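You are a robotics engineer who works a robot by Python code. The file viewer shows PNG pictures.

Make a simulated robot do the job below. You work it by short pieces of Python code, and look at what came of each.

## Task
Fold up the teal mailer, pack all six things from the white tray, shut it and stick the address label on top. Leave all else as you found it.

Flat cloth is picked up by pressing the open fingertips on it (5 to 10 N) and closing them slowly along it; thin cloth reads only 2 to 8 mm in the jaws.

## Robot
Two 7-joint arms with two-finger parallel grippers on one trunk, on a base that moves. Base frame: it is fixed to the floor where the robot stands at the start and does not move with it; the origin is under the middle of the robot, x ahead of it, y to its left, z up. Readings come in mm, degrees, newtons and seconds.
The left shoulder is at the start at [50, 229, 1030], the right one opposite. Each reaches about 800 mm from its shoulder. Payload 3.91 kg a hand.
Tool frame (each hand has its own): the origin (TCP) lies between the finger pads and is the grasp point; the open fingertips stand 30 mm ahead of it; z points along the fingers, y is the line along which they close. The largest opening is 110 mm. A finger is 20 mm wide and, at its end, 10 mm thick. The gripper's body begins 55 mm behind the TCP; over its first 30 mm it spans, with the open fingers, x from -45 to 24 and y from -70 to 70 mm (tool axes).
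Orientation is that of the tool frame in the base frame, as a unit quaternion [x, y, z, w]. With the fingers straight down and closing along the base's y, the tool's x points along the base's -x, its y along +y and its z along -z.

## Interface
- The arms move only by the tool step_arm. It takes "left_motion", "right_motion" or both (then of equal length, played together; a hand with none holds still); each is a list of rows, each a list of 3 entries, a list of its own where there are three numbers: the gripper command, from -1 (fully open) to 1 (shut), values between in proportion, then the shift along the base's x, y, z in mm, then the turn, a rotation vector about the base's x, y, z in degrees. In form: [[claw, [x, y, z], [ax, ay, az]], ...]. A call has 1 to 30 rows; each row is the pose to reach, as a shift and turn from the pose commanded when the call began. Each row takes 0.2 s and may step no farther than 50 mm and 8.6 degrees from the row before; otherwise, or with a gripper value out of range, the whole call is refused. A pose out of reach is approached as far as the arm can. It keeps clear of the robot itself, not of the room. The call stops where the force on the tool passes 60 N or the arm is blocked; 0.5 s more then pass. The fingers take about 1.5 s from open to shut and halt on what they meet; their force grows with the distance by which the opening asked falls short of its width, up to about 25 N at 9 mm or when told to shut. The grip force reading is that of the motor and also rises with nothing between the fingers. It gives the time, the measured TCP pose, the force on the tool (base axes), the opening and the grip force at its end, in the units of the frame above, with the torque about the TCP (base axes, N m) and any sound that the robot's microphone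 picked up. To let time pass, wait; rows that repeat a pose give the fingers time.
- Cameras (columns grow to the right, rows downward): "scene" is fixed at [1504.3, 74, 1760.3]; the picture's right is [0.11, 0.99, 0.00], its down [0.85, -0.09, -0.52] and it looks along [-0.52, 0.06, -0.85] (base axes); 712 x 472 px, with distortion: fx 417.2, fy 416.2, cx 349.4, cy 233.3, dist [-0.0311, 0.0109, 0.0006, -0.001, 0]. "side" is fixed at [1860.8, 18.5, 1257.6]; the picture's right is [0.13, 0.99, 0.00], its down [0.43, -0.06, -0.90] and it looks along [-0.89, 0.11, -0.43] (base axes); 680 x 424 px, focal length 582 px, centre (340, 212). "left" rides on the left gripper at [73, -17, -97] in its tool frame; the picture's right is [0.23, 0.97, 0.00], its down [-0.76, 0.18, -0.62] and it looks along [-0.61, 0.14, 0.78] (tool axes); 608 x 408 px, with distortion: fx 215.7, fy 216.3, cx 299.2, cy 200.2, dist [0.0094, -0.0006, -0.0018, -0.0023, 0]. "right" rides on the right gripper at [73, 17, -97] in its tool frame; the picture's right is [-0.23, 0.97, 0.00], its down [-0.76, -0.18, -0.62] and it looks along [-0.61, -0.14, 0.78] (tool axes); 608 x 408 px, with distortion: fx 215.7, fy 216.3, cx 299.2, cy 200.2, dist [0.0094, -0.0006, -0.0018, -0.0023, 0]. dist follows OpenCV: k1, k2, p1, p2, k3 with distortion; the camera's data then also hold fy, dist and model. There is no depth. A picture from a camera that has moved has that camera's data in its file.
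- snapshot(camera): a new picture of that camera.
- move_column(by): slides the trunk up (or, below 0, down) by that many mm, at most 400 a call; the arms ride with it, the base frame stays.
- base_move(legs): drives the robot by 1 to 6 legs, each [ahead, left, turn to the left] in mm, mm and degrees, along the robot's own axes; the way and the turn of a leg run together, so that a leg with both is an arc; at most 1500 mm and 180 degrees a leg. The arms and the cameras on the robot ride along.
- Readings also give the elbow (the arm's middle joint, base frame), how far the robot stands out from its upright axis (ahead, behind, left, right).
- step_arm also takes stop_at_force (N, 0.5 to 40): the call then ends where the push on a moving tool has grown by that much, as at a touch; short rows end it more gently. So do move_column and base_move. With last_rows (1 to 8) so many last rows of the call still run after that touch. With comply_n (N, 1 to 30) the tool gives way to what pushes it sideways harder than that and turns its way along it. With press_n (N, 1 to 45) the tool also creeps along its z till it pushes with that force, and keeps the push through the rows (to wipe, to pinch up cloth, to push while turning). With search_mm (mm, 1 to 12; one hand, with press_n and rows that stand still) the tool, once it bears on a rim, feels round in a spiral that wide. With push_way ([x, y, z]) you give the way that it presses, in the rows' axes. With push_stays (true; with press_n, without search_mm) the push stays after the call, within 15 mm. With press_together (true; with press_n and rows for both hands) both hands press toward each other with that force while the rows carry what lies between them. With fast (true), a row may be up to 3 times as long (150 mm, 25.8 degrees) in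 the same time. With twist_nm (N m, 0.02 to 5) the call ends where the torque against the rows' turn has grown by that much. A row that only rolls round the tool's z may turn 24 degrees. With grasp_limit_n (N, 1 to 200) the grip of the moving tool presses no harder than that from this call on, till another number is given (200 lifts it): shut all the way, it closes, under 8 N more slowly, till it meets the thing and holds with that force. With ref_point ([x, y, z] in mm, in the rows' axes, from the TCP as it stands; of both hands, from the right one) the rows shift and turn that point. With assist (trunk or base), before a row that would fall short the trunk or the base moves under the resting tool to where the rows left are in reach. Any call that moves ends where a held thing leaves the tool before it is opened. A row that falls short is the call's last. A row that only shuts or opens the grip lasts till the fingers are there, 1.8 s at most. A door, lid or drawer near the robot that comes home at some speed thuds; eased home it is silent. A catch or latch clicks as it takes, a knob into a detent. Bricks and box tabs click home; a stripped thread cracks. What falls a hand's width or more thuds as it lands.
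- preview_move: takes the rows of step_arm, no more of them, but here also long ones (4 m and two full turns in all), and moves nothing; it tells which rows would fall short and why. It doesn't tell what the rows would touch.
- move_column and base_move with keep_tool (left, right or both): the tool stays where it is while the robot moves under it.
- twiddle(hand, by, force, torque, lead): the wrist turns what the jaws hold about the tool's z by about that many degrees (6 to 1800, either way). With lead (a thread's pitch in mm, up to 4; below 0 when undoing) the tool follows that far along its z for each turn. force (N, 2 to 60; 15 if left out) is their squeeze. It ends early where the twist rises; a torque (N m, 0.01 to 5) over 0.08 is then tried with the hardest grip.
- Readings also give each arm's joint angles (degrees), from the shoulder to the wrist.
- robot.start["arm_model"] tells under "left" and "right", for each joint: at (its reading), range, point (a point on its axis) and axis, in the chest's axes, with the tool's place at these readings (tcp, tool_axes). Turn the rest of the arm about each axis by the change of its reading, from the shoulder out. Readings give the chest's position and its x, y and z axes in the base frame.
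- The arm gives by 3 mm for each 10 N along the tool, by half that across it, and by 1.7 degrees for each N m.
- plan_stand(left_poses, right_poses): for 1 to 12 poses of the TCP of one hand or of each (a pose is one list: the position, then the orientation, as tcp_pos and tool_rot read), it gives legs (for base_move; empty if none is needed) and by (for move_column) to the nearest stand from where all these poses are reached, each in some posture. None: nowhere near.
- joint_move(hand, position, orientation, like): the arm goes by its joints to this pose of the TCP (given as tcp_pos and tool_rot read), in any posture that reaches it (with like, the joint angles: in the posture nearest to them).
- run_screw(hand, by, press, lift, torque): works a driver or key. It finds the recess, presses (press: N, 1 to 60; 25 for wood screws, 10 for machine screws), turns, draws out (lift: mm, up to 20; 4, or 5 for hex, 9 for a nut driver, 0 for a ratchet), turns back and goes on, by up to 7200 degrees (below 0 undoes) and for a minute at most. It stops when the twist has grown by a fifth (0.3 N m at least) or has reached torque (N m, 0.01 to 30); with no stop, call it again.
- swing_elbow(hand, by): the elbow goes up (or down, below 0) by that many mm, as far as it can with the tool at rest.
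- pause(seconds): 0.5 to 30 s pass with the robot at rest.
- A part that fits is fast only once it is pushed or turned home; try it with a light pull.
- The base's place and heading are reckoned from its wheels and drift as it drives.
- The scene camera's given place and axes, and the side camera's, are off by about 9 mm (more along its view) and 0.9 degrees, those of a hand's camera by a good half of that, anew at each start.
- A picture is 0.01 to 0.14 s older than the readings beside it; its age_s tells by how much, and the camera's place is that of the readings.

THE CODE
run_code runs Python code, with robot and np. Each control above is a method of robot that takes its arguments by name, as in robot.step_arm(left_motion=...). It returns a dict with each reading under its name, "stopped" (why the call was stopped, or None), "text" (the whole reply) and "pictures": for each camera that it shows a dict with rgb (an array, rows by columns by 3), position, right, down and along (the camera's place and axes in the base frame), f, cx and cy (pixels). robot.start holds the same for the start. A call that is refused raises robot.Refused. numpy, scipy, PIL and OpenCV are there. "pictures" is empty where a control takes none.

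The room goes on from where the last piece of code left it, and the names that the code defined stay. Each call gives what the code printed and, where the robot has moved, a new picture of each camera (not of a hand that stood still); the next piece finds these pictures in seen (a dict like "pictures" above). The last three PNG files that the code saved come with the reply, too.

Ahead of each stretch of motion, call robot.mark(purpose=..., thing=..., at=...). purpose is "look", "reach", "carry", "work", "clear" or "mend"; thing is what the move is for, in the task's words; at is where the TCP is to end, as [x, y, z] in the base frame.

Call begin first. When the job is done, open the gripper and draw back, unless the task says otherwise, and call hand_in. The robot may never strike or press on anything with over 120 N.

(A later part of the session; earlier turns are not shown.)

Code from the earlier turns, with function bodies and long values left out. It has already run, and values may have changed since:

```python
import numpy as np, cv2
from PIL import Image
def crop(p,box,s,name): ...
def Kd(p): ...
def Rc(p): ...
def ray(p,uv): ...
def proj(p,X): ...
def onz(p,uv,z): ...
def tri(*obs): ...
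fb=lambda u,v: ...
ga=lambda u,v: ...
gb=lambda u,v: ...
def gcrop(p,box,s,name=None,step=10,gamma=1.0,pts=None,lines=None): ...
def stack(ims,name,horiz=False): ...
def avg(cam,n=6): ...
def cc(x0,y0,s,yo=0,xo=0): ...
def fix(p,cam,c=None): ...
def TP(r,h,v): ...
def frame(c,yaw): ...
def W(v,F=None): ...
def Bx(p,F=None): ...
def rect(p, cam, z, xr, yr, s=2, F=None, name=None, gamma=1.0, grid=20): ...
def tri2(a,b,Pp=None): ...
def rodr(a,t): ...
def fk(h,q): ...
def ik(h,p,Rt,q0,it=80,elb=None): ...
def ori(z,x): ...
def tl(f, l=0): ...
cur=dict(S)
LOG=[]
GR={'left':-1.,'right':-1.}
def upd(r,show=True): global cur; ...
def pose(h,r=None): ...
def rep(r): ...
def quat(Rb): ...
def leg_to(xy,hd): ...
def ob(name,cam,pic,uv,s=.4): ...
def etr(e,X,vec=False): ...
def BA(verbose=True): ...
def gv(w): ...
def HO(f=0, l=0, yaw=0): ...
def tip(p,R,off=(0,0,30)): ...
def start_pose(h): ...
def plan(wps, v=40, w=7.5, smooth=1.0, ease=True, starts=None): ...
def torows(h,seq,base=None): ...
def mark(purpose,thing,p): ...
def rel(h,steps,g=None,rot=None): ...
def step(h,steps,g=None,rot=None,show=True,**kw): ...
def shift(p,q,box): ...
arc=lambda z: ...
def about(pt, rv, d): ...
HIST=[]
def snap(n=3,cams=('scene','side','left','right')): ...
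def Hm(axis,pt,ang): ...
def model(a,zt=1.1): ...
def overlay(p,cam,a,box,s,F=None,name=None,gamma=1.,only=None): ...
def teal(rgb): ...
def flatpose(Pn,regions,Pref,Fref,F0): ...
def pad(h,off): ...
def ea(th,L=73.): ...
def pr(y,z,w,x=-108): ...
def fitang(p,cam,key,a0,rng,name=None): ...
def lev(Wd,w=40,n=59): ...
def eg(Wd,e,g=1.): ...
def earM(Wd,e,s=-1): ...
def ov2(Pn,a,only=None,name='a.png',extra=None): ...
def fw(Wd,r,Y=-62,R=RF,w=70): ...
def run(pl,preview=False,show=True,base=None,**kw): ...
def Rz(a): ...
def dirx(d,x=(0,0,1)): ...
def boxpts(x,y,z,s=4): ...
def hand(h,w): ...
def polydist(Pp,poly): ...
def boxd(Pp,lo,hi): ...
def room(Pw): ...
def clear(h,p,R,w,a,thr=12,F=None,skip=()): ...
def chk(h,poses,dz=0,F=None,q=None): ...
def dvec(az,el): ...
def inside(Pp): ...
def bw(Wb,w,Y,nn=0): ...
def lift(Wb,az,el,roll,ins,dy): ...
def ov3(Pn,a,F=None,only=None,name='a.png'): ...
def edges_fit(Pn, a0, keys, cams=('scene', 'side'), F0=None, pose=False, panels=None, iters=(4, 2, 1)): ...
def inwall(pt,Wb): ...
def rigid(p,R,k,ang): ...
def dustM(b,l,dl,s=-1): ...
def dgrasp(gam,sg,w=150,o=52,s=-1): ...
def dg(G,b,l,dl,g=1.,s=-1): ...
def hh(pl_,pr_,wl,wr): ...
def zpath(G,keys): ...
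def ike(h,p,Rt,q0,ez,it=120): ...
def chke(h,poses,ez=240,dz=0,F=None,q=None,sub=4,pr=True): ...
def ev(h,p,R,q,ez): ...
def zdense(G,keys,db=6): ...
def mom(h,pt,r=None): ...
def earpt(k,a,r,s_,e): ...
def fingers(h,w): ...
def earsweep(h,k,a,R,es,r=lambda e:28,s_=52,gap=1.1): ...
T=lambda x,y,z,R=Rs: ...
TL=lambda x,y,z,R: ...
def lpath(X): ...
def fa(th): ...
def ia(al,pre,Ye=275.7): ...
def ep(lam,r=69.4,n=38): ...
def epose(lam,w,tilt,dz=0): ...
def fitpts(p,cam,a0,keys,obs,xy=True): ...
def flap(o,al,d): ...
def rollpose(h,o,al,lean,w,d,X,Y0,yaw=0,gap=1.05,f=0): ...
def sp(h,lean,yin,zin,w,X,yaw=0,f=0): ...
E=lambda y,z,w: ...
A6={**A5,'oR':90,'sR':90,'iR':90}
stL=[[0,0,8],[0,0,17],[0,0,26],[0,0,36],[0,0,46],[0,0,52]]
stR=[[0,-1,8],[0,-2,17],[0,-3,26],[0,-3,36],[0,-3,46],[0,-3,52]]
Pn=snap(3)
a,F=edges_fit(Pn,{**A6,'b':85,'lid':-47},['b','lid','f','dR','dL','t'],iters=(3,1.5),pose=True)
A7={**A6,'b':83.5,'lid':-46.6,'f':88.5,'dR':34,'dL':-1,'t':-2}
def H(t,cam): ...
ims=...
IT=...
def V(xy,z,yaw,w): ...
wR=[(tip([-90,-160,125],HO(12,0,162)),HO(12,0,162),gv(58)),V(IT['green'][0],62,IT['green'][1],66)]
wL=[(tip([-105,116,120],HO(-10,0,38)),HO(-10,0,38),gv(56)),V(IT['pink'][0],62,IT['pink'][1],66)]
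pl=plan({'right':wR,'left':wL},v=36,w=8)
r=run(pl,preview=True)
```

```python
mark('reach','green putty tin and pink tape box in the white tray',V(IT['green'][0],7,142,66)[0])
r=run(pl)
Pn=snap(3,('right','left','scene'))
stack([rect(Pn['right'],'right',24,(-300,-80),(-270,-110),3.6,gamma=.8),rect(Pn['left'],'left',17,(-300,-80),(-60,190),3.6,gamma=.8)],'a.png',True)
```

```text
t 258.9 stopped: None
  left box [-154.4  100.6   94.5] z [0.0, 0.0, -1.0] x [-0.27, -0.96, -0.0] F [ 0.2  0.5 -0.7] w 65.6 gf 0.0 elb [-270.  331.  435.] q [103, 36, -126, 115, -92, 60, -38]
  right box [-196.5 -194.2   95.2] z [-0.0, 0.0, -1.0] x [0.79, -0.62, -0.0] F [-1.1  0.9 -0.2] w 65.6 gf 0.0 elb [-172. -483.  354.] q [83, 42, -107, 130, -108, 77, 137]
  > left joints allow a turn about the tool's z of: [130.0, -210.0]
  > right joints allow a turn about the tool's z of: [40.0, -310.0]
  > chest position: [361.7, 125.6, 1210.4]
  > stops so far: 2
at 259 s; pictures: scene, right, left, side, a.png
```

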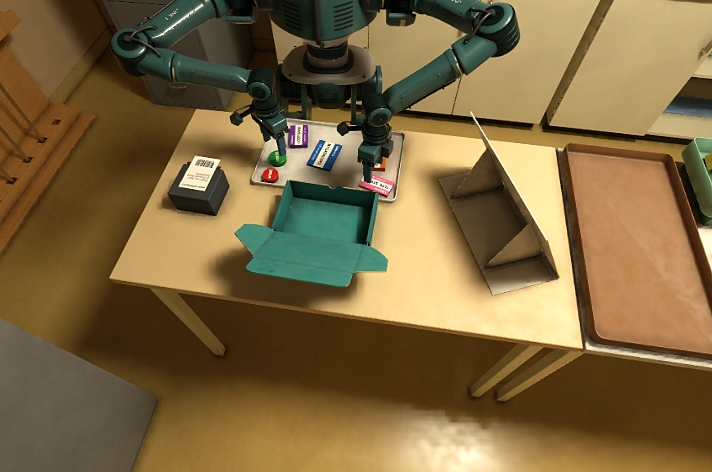

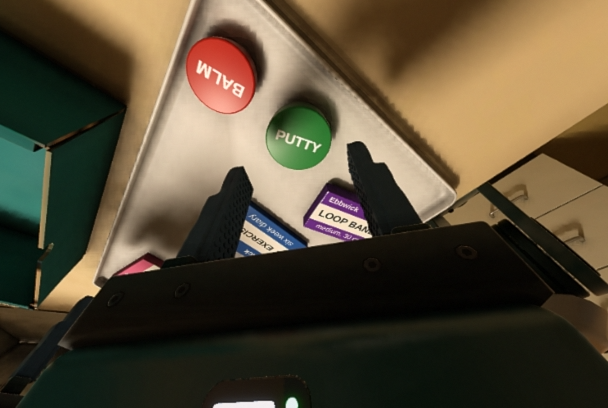

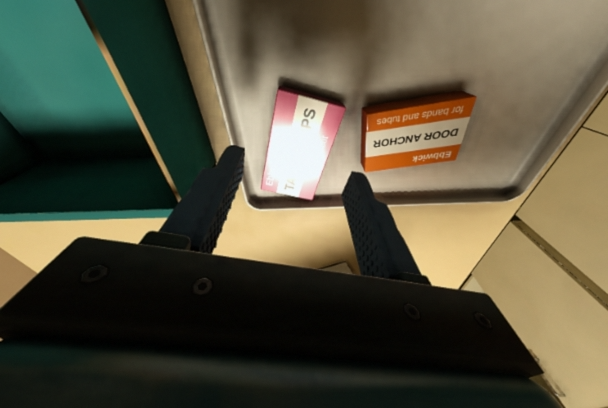

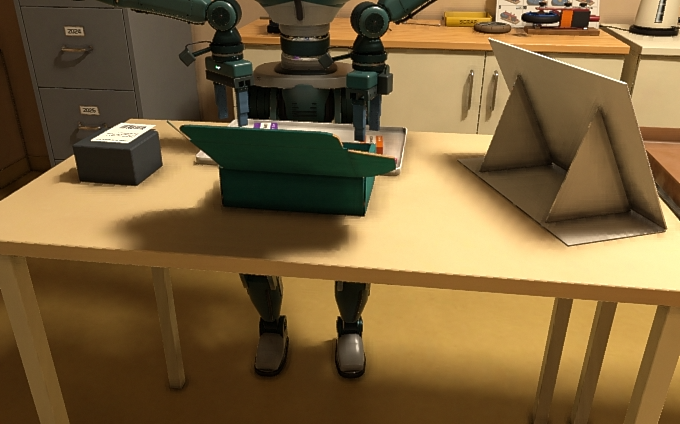

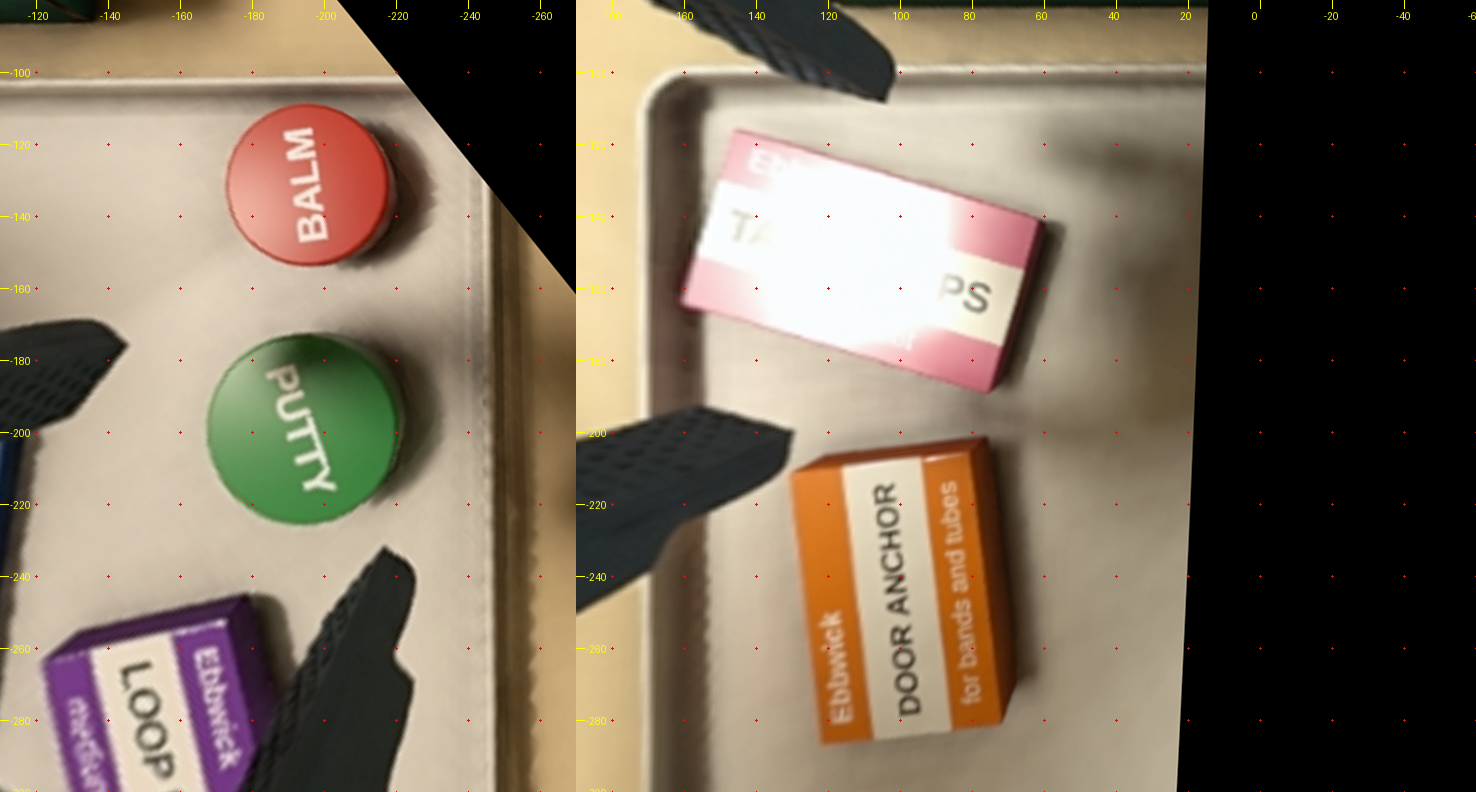

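```python
gR=V((-199,-194.5),7,142,66);gL=V((-154.4,105.4),6.5,73.7,62)
pl=plan({'right':[(gR[0]+[0,0,28],gR[1],gR[2]),gR],'left':[(gL[0]+[0,0,28],gL[1],gL[2]),gL]},v=[18,14])
pl={h:[(p,R,s[-1][2]) for p,R,g in s] for h,s in pl.items()}
r=run(pl,show=True)
assert abs(cur['left_force'][2])<4 and abs(cur['right_force'][2])<4
r=robot.step_arm(left_motion=rel('left',[[0,0,0]],1.),right_motion=rel('right',[[0,0,0]],1.),grasp_limit_n=12);GR['left']=GR['right']=1.;upd(r)
```

```text
t 260.5 stopped: None
  left box [-154.1  105.4   36.4] z [-0.0, -0.0, -1.0] x [-0.28, -0.96, 0.0] F [-1.1  0.8 -0.1] w 62.7 gf 0.1 elb [-267.  332.  391.] q [92, 36, -126, 109, -100, 57, -39]
  right box [-197.9 -195.    36.2] z [-0.0, 0.0, -1.0] x [0.79, -0.61, -0.0] F [-0.   0.4  0.1] w 65.6 gf 0.1 elb [-174. -479.  324.] q [76, 40, -111, 125, -117, 73, 136]
  > left joints allow a turn about the tool's z of: [130.0, -210.0]
  > right joints allow a turn about the tool's z of: [40.0, -320.0]
  > chest position: [361.2, 125.7, 1212.2]
  > stops so far: 2
t 261.8 stopped: None
  left box [-154.2  105.6   36.3] z [-0.0, -0.0, -1.0] x [-0.28, -0.96, 0.0] F [-0.4 -0.8 -0.7] w 51.3 gf 11.1 elb [-267.  332.  391.] q [92, 36, -126, 109, -100, 57, -39]
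  right box [-198.  -195.    36.4] z [-0.0, 0.0, -1.0] x [0.79, -0.61, -0.0] F [ 0.4 -0.7 -0.7] w 52.6 gf 12.0 elb [-174. -479.  324.] q [76, 40, -111, 125, -117, 73, 136]
  > left_mean force: [-0.05, -0.12, 0.09]
  > right_mean force: [0.08, -0.02, 0.01]
  > left joints allow a turn about the tool's z of: [130.0, -210.0]
  > right joints allow a turn about the tool's z of: [40.0, -320.0]
  > chest position: [361.2, 125.7, 1212.2]
  > stops so far: 2
at 262 s; pictures: scene, right, left, side
```

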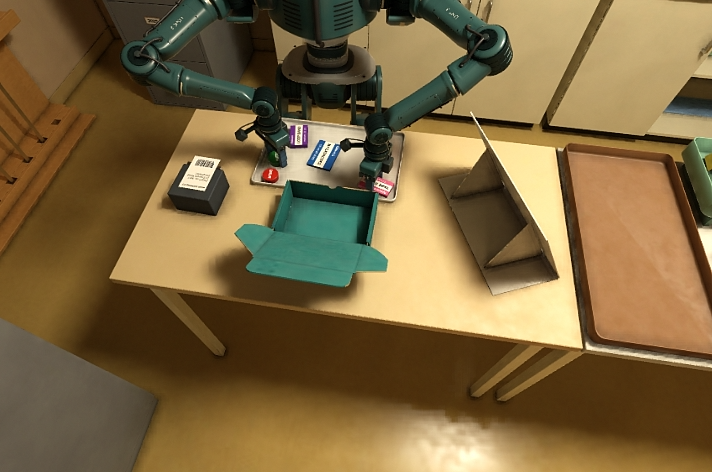

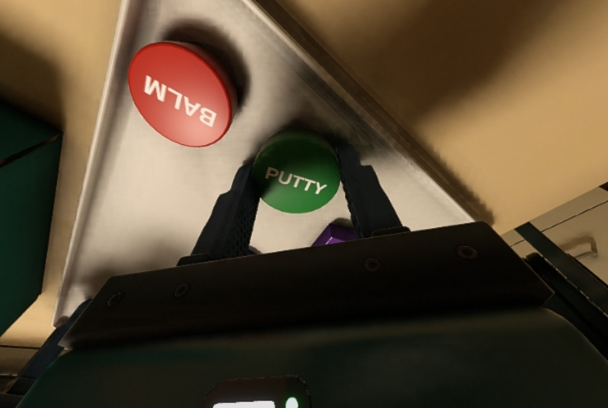

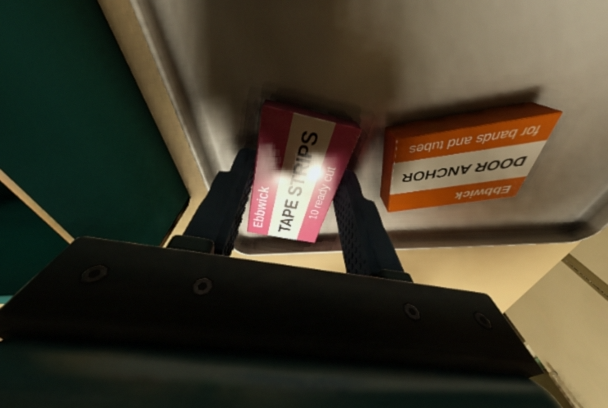

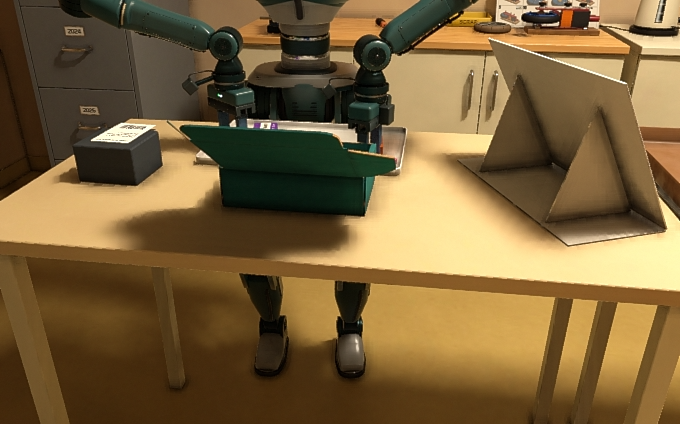

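```python
import inspect
Pn=snap(3)
rep(LOG[-1])
stack([Image.fromarray(Pn['scene']['rgb']).resize((1424,944),Image.LANCZOS)],'a.png')
stack([Image.fromarray(Pn['side']['rgb']).resize((1360,848),Image.LANCZOS)],'b.png')
stack([Image.fromarray(Pn['left']['rgb']),Image.fromarray(Pn['right']['rgb'])],'c.png',True)
```

```text
t 261.8 stopped: None
  left box [-154.2  105.6   36.3] z [-0.0, -0.0, -1.0] x [-0.28, -0.96, 0.0] F [-0.4 -0.8 -0.7] w 51.3 gf 11.1 elb [-267.  332.  391.] q [92, 36, -126, 109, -100, 57, -39]
  right box [-198.  -195.    36.4] z [-0.0, 0.0, -1.0] x [0.79, -0.61, -0.0] F [ 0.4 -0.7 -0.7] w 52.6 gf 12.0 elb [-174. -479.  324.] q [76, 40, -111, 125, -117, 73, 136]
  > left_mean force: [-0.05, -0.12, 0.09]
  > right_mean force: [0.08, -0.02, 0.01]
  > left joints allow a turn about the tool's z of: [130.0, -210.0]
  > right joints allow a turn about the tool's z of: [40.0, -320.0]
  > chest position: [361.2, 125.7, 1212.2]
  > stops so far: 2
at 262 s; pictures: a.png, b.png, c.png
```

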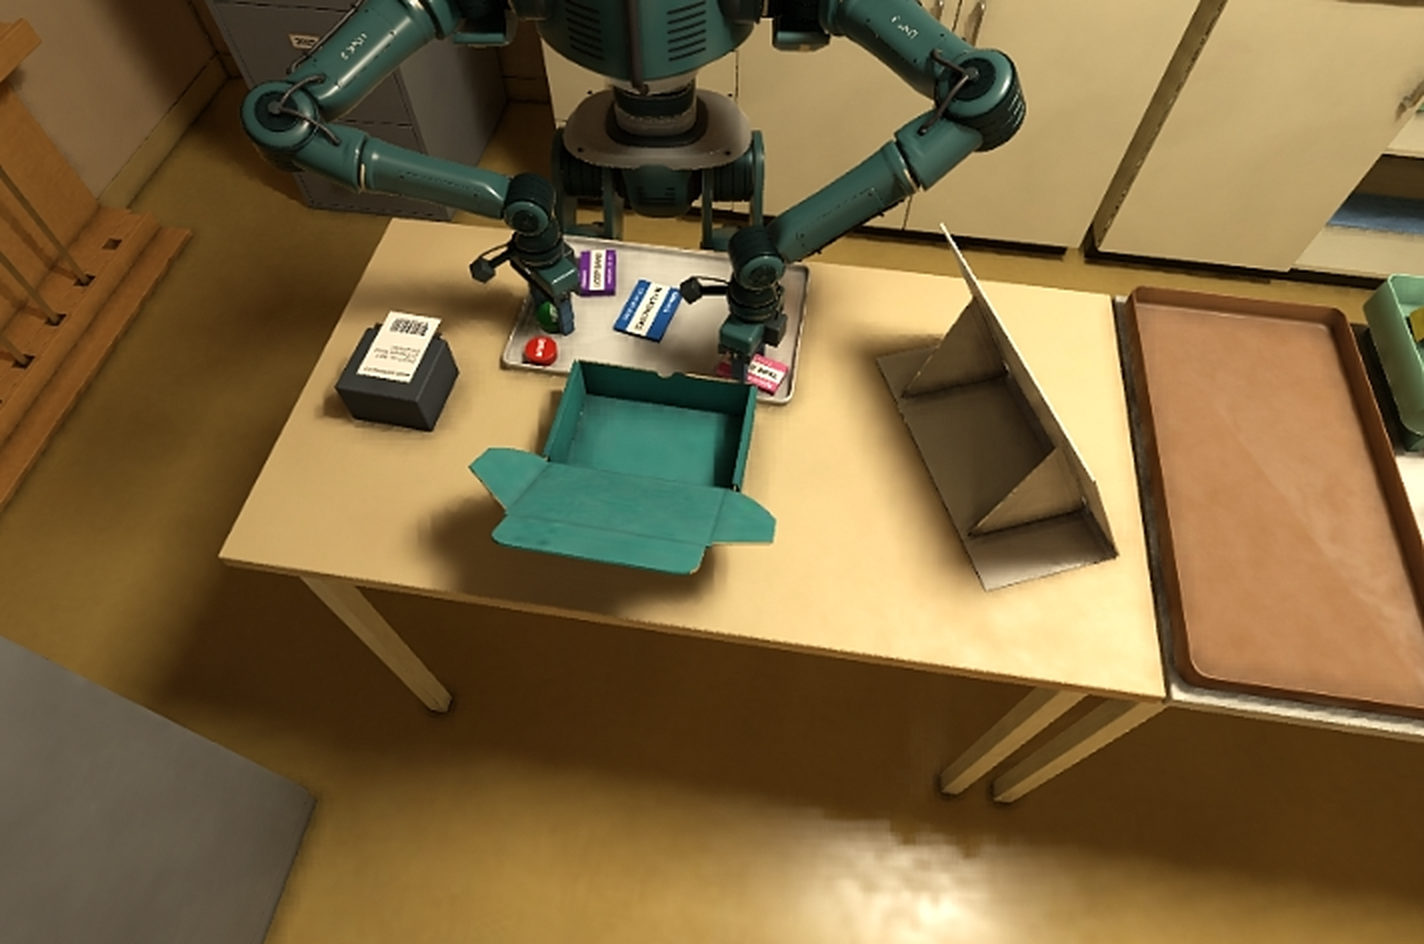

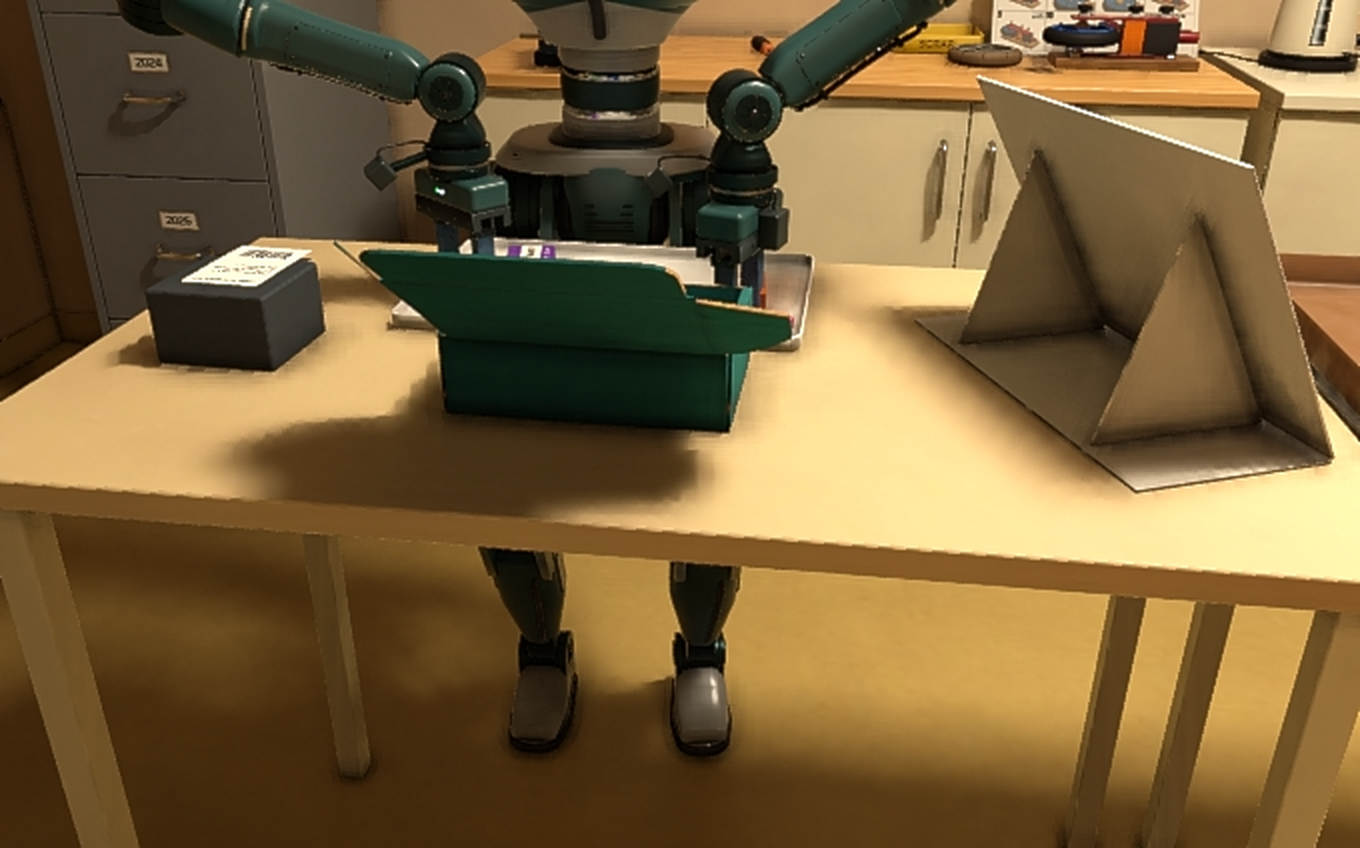

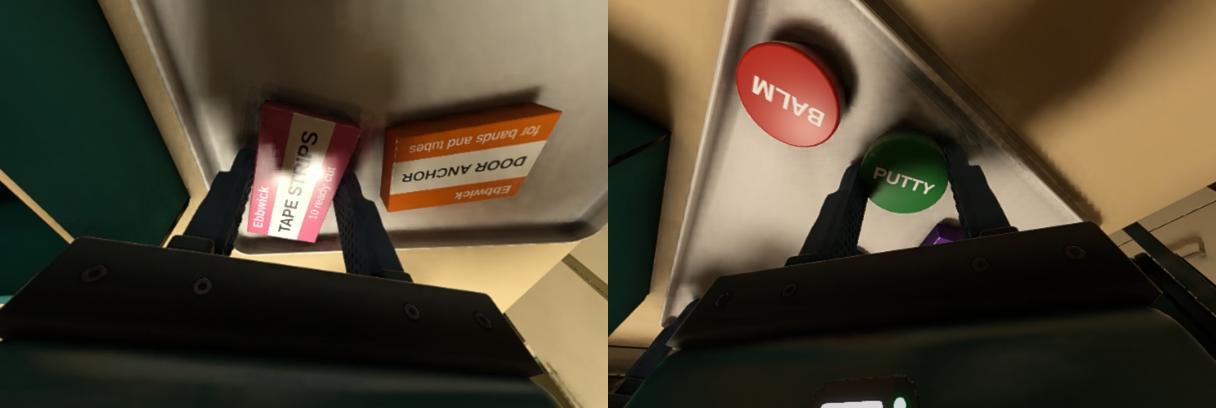

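```python
for nm,h,xy,z,yaw,w in [('green','right',(-31,-9),6,180,61),('red','right',(44,-9),6,180,53),('red2','right',(40,-9),6,165,53),('purple','right',(6,-66),6,180,61),('pink','left',(1,64),6,0,60),('orange','left',(6,64),21,0,58),('blue','left',(6,58),40,0,81)]:
    p,R,g=V(xy,z,yaw,w);print(nm,clear(h,p,R,w,A7,thr=14,skip=('bot',)))
    chk(h,[(p,R),(p+[0,0,95],R)])
```

```text
green [('fp', 'table', 6.0), ('fm', 'table', 6.0)]
[-31.  -9.  36.] q [  78.    1. -104.   63.  -95.   72.   72.] err 0.0 reach 542 elbO [-261. -232.  321.] {}
[-31.  -9. 131.] q [ 87.   5. -99.  71. -90.  80.  75.] err 0.0 reach 520 elbO [-253. -248.  372.] {}
red [('fp', 'table', 6.0), ('fm', 'table', 6.0), ('cam', 'lid', 7.1)]
[44. -9. 36.] q [  75.  -10. -101.   30.  -90.   73.   50.] err 0.1 reach 600 elbO [-274. -171.  312.] {}
[ 44.  -9. 131.] q [ 85.  -4. -98.  44. -88.  81.  56.] err 0.0 reach 581 elbO [-258. -203.  365.] {}
red2 [('fp', 'table', 6.0), ('fm', 'table', 6.0), ('cam', 'lid', 11.4)]
[40. -9. 36.] q [  75.   -9. -100.   33.  -91.   74.   66.] err 0.0 reach 596 elbO [-273. -178.  312.] {}
[ 40.  -9. 131.] q [ 85.  -3. -97.  46. -89.  82.  72.] err 0.0 reach 577 elbO [-257. -207.  364.] {}
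purple [('fp', 'efR', 7.6), ('fp', 'ebR', 7.5), ('fp', 'oR', 10.4), ('fp', 'sR', 5.0), ('fp', 'iR', 3.9), ('fp', 'table', 6.0), ('carp', 'oR', 12.5), ('carp', 'sR', 7.7), ('carp', 'iR', 8.0), ('fm', 'table', 6.0)]
[  6. -66.  36.] q [  79.    9. -104.   63.  -93.   71.   65.] err 0.1 reach 540 elbO [-260. -272.  326.] {}
[  6. -66. 131.] q [  88.   12. -100.   71.  -89.   79.   67.] err 0.0 reach 519 elbO [-255. -290.  377.] {}
pink [('fp', 'efL', 9.9), ('fp', 'ebL', 9.9), ('fp', 'oL', 12.9), ('fp', 'sL', 7.5), ('fp', 'iL', 6.4), ('fp', 'table', 6.0), ('carp', 'sL', 9.5), ('carp', 'iL', 9.4), ('fm', 'table', 6.0)]
[ 1. 64. 36.] q [  86.   15. -117.   66.  -82.   63. -138.] err 0.0 reach 532 elbO [-278.  277.  361.] {}
[  1.  64. 131.] q [  96.   19. -114.   74.  -78.   71. -136.] err 0.0 reach 511 elbO [-282.  296.  416.] {}
orange [('fp', 'efL', 11.1), ('fp', 'ebL', 10.9), ('fp', 'oL', 13.9), ('fp', 'sL', 8.5), ('fp', 'iL', 7.5)]
[ 6. 64. 51.] q [  87.   15. -116.   66.  -81.   64. -138.] err 0.0 reach 532 elbO [-277.  277.  368.] {}
[  6.  64. 146.] q [  97.   18. -113.   73.  -77.   73. -137.] err 0.0 reach 514 elbO [-282.  294.  422.] {}
blue [('fp', 'efL', 8.6), ('fp', 'ebL', 5.5), ('fp', 'oL', 8.4), ('fp', 'sL', 3.0), ('fp', 'iL', 2.0)]
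[ 6. 58. 70.] q [  89.   15. -115.   68.  -81.   66. -137.] err 0.0 reach 528 elbO [-277.  278.  379.] {}
[  6.  58. 165.] q [  99.   18. -112.   74.  -76.   74. -136.] err 0.0 reach 513 elbO [-283.  292.  431.] {}
at 262 s; pictures: none, as the robot has not moved
```

```python
def itemclear(rows,half,zb,zt,a=None,off=(0,0)):
    # least distance of a held box-like thing (half sizes along tool x,y; tool z from zt to zb) to the mailer's panels
    M=model(a or A7);pts=boxpts((off[0]-half[0],off[0]+half[0]),(off[1]-half[1],off[1]+half[1]),(zt,zb),5);best=(1e9,)
    seq=[]
    for (p0,R0,_),(p1,R1,_) in zip(rows[:-1],rows[1:]):
        for t in (0,.33,.66): seq.append((p0+(p1-p0)*t,R0 if t<.5 else R1))
    for p,R in seq:
        P=pts@R.T+p
        for k,poly in M.items():
            if k=='bot' or k.startswith('sl'): continue
            d=polydist(P,poly).min()
            if d<best[0]: best=(round(float(d),1),k,p.round().tolist())
    return best
pl=plan({'right':[V((-198,-195),55,146,None),V((-165,-155),102,155,None),V((-35,-9),110,180,None),V((-35,-9),60,180,None),V((-35,-9),14,180,None)]},v=[40,42,42,28,30])
print(itemclear(pl['right'],(26.5,26.5),35,5))
r=run(pl,preview=True)
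if 'short' not in r['text'] or 'no row' in r['text'].lower():
    mark('carry','green putty tin from the white tray',V((-35,-9),6,180,None)[0])
    r=run(pl)
    r=step('right',[(0,0,-4),(0,0,-8),(0,0,-11),(0,0,-14)],stop_at_force=2)
```

```text
(15.7, 'f', [-35.0, -9.0, 47.0])
13 every row is in reach
t 264.8 stopped: None
  left box [-154.1  105.6   36.3] z [-0.0, -0.0, -1.0] x [-0.28, -0.96, 0.0] F [-0.7  0.5 -0.3] w 51.3 gf 11.7 elb [-267.  332.  391.] q [92, 36, -126, 109, -100, 57, -39]
  right box [-35.8  -8.8  42.9] z [0.0, 0.0, -1.0] x [1.0, -0.0, 0.0] F [ 0.3  0.7 -0.8] w 52.6 gf 12.1 elb [-140. -278.  322.] q [78, 2, -103, 65, -96, 73, 73]
  > right joints allow a turn about the tool's z of: [100.0, -240.0]
  > chest position: [361.2, 125.7, 1212.0]
  > stops so far: 2
t 266.1 stopped: stopped in row 4 (right hand): the force on the tool changed by as much as was asked; the commanded pose now lies on the row's line, as far along as the tool got
  left box [-154.2  105.6   36.3] z [-0.0, -0.0, -1.0] x [-0.28, -0.96, 0.0] F [0.1 0.3 0.3] w 51.3 gf 11.6 elb [-267.  332.  391.] q [92, 36, -126, 109, -100, 57, -39]
  right box [-35.4  -9.2  34.9] z [0.0, 0.0, -1.0] x [1.0, -0.0, 0.0] F [ 0.4 -0.3  0.6] w 52.6 gf 11.9 elb [-139. -278.  317.] q [77, 2, -103, 64, -96, 72, 73]
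  > right joints allow a turn about the tool's z of: [100.0, -240.0]
  > chest position: [361.1, 125.7, 1212.0]
  > stops so far: 2
  > stopped in row 4 (right hand): the force on the tool changed by as much as was asked; the commanded pose now lies on the row's line, as far along as the tool got
at 266 s; pictures: scene, right, side
```

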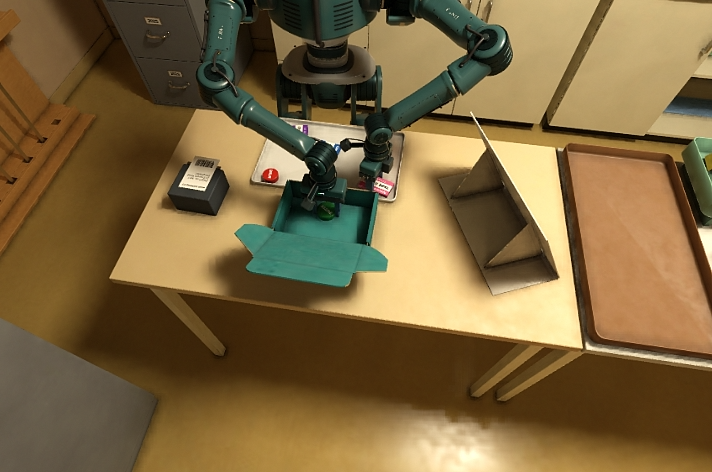

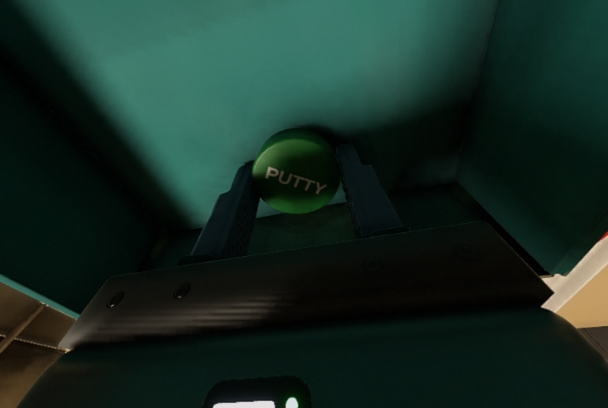

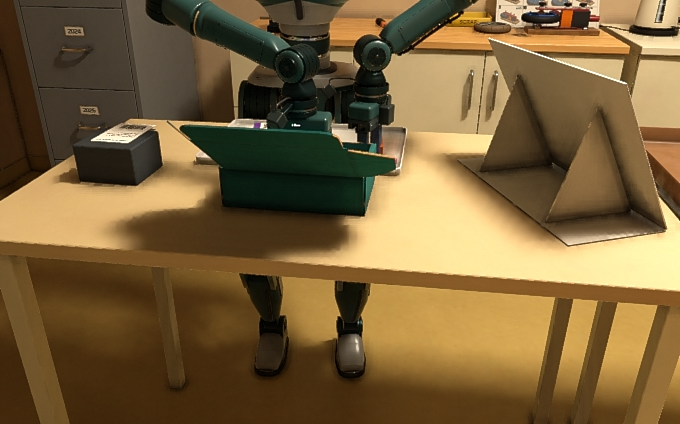

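```python
from scipy.spatial import cKDTree
def wd(g): return (1-g)*55
def hands_gap(pl):
    N=len(next(iter(pl.values())));out=[]
    for i in range(N):
        P={}
        for h in('left','right'):
            if h in pl: p,R,g=pl[h][i]
            else: p,R=start_pose(h);g=GR[h]
            P[h]=np.vstack(list(hand(h,max(wd(g),cur[h+'_grip_width'] if g>.9 else 0)).values()))[::3]@R.T+p
        out.append(round(cKDTree(P['left']).query(P['right'])[0].min()))
    return out
def hand_scan(pl,thr=8,a=None,skip=('bot',),wfix=None):
    for h in pl:
        for i,(p,R,g) in enumerate(pl[h]):
            w=(wfix or {}).get(h) or max(wd(g),cur[h+'_grip_width'] if g>.9 else 0)
            c=[x for x in clear(h,p,R,w,a or A7,thr=thr,skip=skip) if x[1]!='table' or x[2]<3]
            if c: print(h,i,p.round(),c)
def rowsat(h,n,g=None):
    p,R=start_pose(h);return [(p,R,GR[h] if g is None else g)]*n
print(GR)
Rw=[V((-35.4,-9.2),50,180,61),V((-38,-12),102,180,61),V((-90,-125),104,175,61),V((-131,-195.3),80,170,61),V((-131,-195.3),40,170,61),V((-131,-195.3),15,170,61),V((-131,-195.3),6.5,170,61)]
Lw=[V((-154.2,105.6),35,70,None),V((-154,105),85,58,None),V((-125,100),104,34,None),V((-50,76),108,10,None),V((1,61),106,0,None),V((1,61),40,0,None),V((1,61),5.3,0,None)]
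g0=GR['right'];GR['right']=gv(61)
pl=plan({'right':Rw,'left':Lw},v=[35,40,44,44,42,32,26]);GR['right']=g0
pl={'right':rowsat('right',1,gv(61))+pl['right'],'left':rowsat('left',1)+pl['left']}
print(hands_gap(pl));hand_scan(pl);print(itemclear(pl['left'],(44,26),34,15,off=(-5,0)))
r=run(pl,preview=True)
```

```text
{'left': 1.0, 'right': np.float64(1.0)}
[46, 47, 48, 49, 50, 56, 76, 97, 116, 134, 149, 157, 160, 160, 159, 159, 159]
right 13 [-131. -195.   54.] [('fp', 'tray', -2.5), ('fm', 'tray', -2.5)]
right 14 [-131. -195.   44.] [('fp', 'tray', -11.8), ('fm', 'tray', -11.8)]
right 15 [-131. -195.   39.] [('fp', 'tray', -12.6), ('fm', 'tray', -12.6)]
right 16 [-131. -195.   36.] [('fp', 'tray', -12.5), ('fm', 'tray', -12.5)]
left 0 [-154.  106.   36.] [('fp', 'tray', -12.4), ('fm', 'tray', -12.3)]
left 1 [-154.  106.   47.] [('fp', 'tray', -9.0), ('fm', 'tray', -9.1)]
(16.6, 'f', [-144.0, 103.0, 121.0])
17 every row is in reach
at 266 s; pictures: scene, side
```

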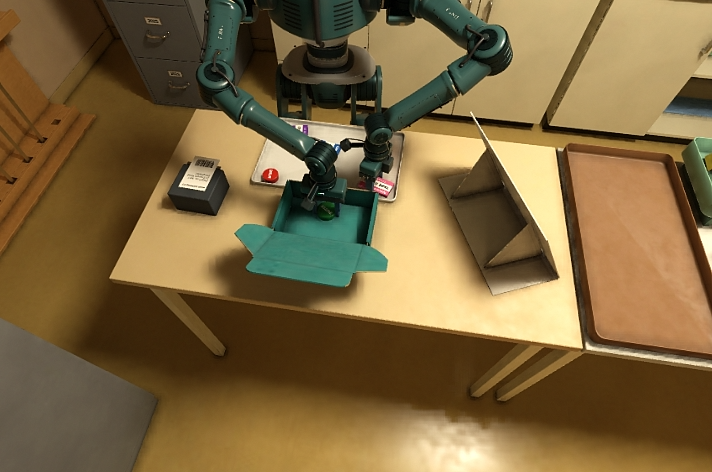

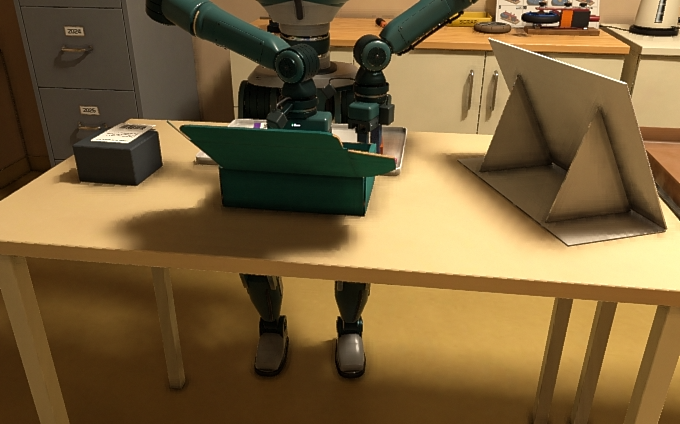

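```python
stack([rect(Pn['right'],'right',24,(-240,-80),(-260,-140),s=4),rect(Pn['left'],'left',23,(-300,-110),(40,170),s=4)],'a.png',True)
```

```text
at 266 s; pictures: a.png
```

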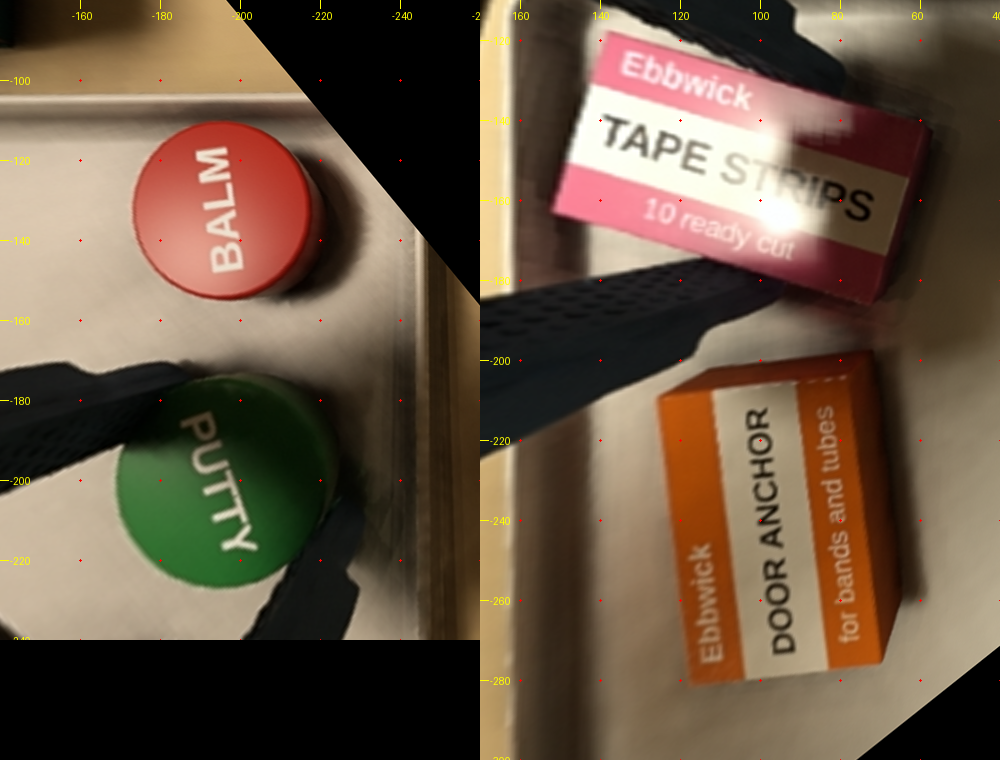

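```python
mark('carry','pink tape strips box into the mailer; right hand to the red balm tin',V((1,61),5.3,0,None)[0])
r=run(pl)
```

```text
t 270.2 stopped: None
  left box [ 1.  58.9 35.3] z [-0.0, 0.0, -1.0] x [-1.0, 0.0, 0.0] F [0.6 0.8 2.3] w 51.3 gf 12.0 elb [-211.  230.  358.] q [85, 15, -115, 66, -84, 64, -137]
  right box [-132.4 -195.9   35.8] z [0.0, -0.0, -1.0] x [0.98, -0.18, 0.0] F [0.1 0.4 0.1] w 60.7 gf 0.0 elb [-168. -471.  335.] q [78, 39, -109, 112, -110, 70, 97]
  > left joints allow a turn about the tool's z of: [30.0, -310.0]
  > right joints allow a turn about the tool's z of: [80.0, -270.0]
  > chest position: [361.2, 126.2, 1213.8]
  > stops so far: 2
at 270 s; pictures: scene, right, left, side
```

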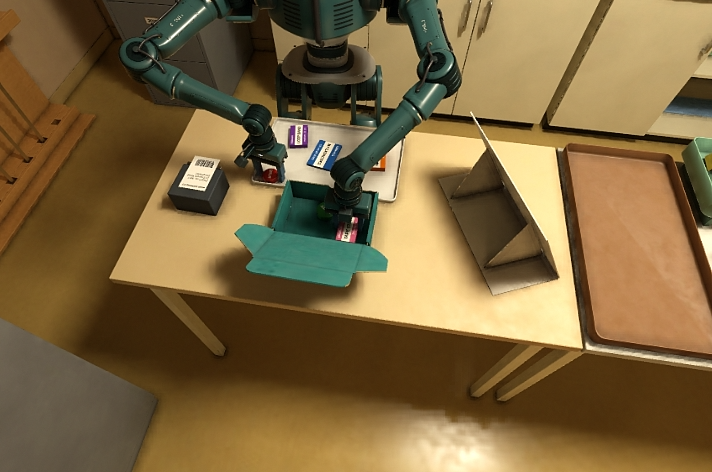

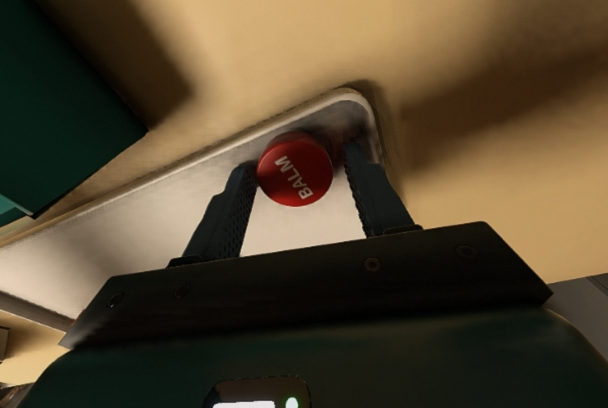

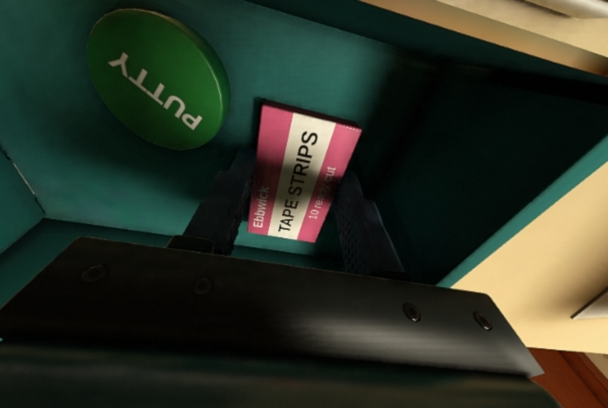

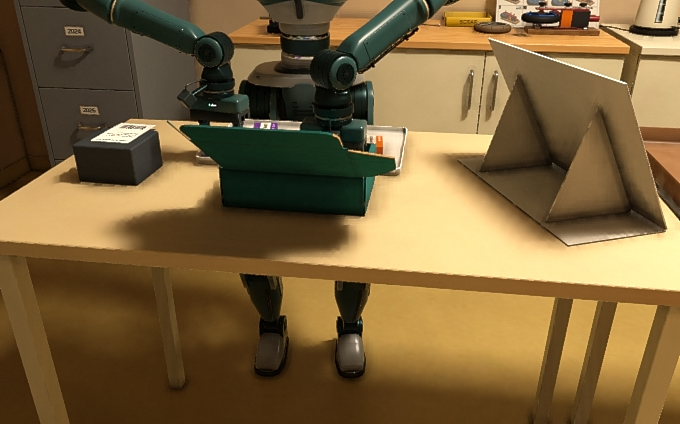

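```python
def grips(gl=None,gr=None,**kw):
    m={}
    if gl is not None: m['left_motion']=[[float(gl),[0,0,0],[0,0,0]]];GR['left']=gl
    if gr is not None: m['right_motion']=[[float(gr),[0,0,0],[0,0,0]]];GR['right']=gr
    r=robot.step_arm(**m,**kw);upd(r,False);print('t',r['time'],'w',cur['left_grip_width'],cur['right_grip_width'],'gf',cur['left_gripper_force'],cur['right_gripper_force'],r['stopped']);return r
mark('reach','red balm tin (left lets go of the pink box)',start_pose('right')[0])
grips(gv(59.5),1.0)
Lw=[V((1,59),50,0,59.5),V((-3,60),102,0,59.5),V((-125,80),104,3,62),V((-215,94),95,5,66),V((-242,98),60,6,66),V((-242,98),25,6,66),V((-242,98),6.8,6,66)]
Rw=[V((-132,-196),40,170,None),V((-132,-194),90,170,None),V((-85,-130),106,169,None),V((10,-40),110,167,None),V((38,-9),95,165,None),V((38,-9),40,165,None),V((38,-9),4.6,165,None)]
pl=plan({'right':Rw,'left':Lw},v=[35,40,44,44,36,34,26])
print(hands_gap(pl));hand_scan({'right':pl['right'][3:],'left':pl['left'][:-3]},thr=7);print(itemclear(pl['right'],(22.5,22.5),34,10))
r=run(pl,preview=True)
```

```text
t 271.6 w 59.9 44.6 gf 0.1 11.9 None
[158, 158, 150, 131, 108, 91, 83, 106, 137, 175, 197, 205, 205, 205, 205]
(11.6, 'b', [38.0, -9.0, 37.0])
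15 every row is in reach
at 272 s; pictures: scene, right, left, side
```

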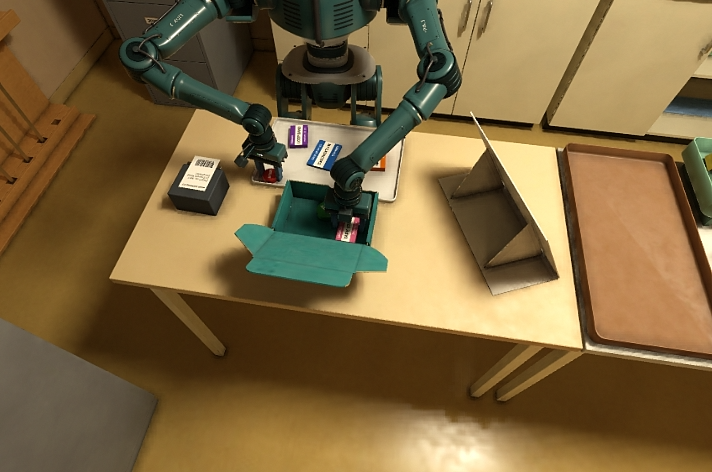

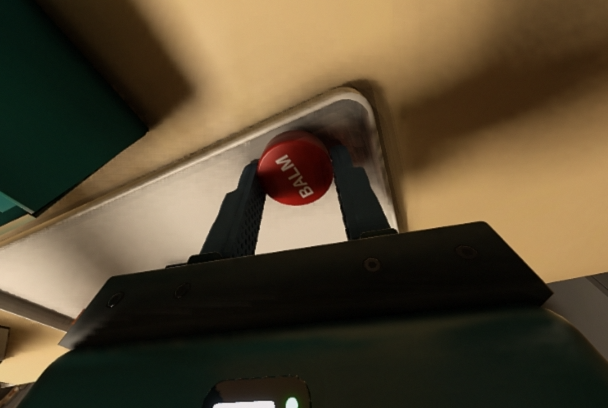

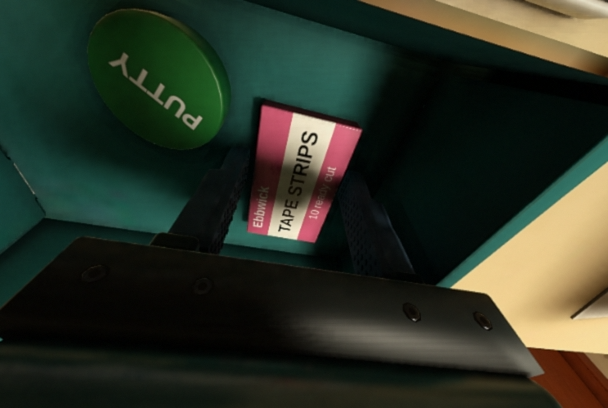

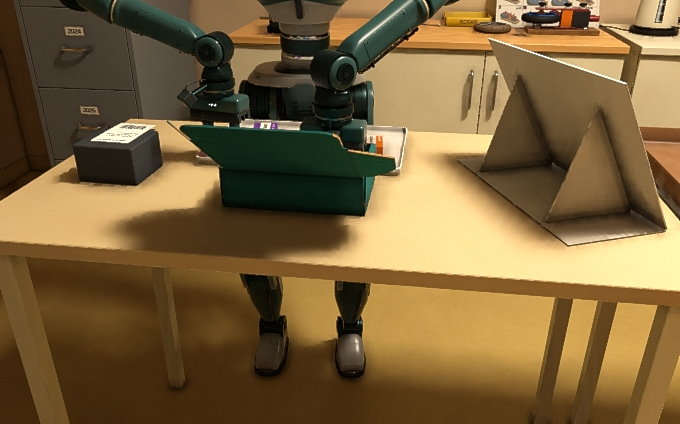

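```python
mark('carry','red balm tin into the mailer; left hand to the orange door anchor box',V((38,-9),4.6,165,None)[0])
r=run(pl)
Pn=snap(2)
stack([rect(Pn['left'],'left',22,(-300,-180),(-120,160),s=3),rect(Pn['scene'],'scene',12,(-350,-180),(-220,160),s=3)],'a.png')
```

```text
t 275.1 stopped: None
  left box [-242.2   99.9   35.4] z [0.0, -0.0, -1.0] x [-0.99, -0.11, -0.0] F [0.3 0.5 0. ] w 65.8 gf 0.1 elb [-294.  358.  375.] q [89, 43, -127, 127, -116, 61, -91]
  right box [ 38.8 -11.5  35.6] z [0.0, 0.0, -1.0] x [0.97, -0.26, 0.0] F [-0.9  0.   1.2] w 44.8 gf 11.8 elb [-158. -226.  310.] q [75, -8, -100, 35, -92, 74, 67]
  > left joints allow a turn about the tool's z of: [90.0, -280.0]
  > right joints allow a turn about the tool's z of: [100.0, -240.0]
  > chest position: [360.5, 126.5, 1212.3]
  > stops so far: 2
at 275 s; pictures: scene, right, left, side, a.png
```

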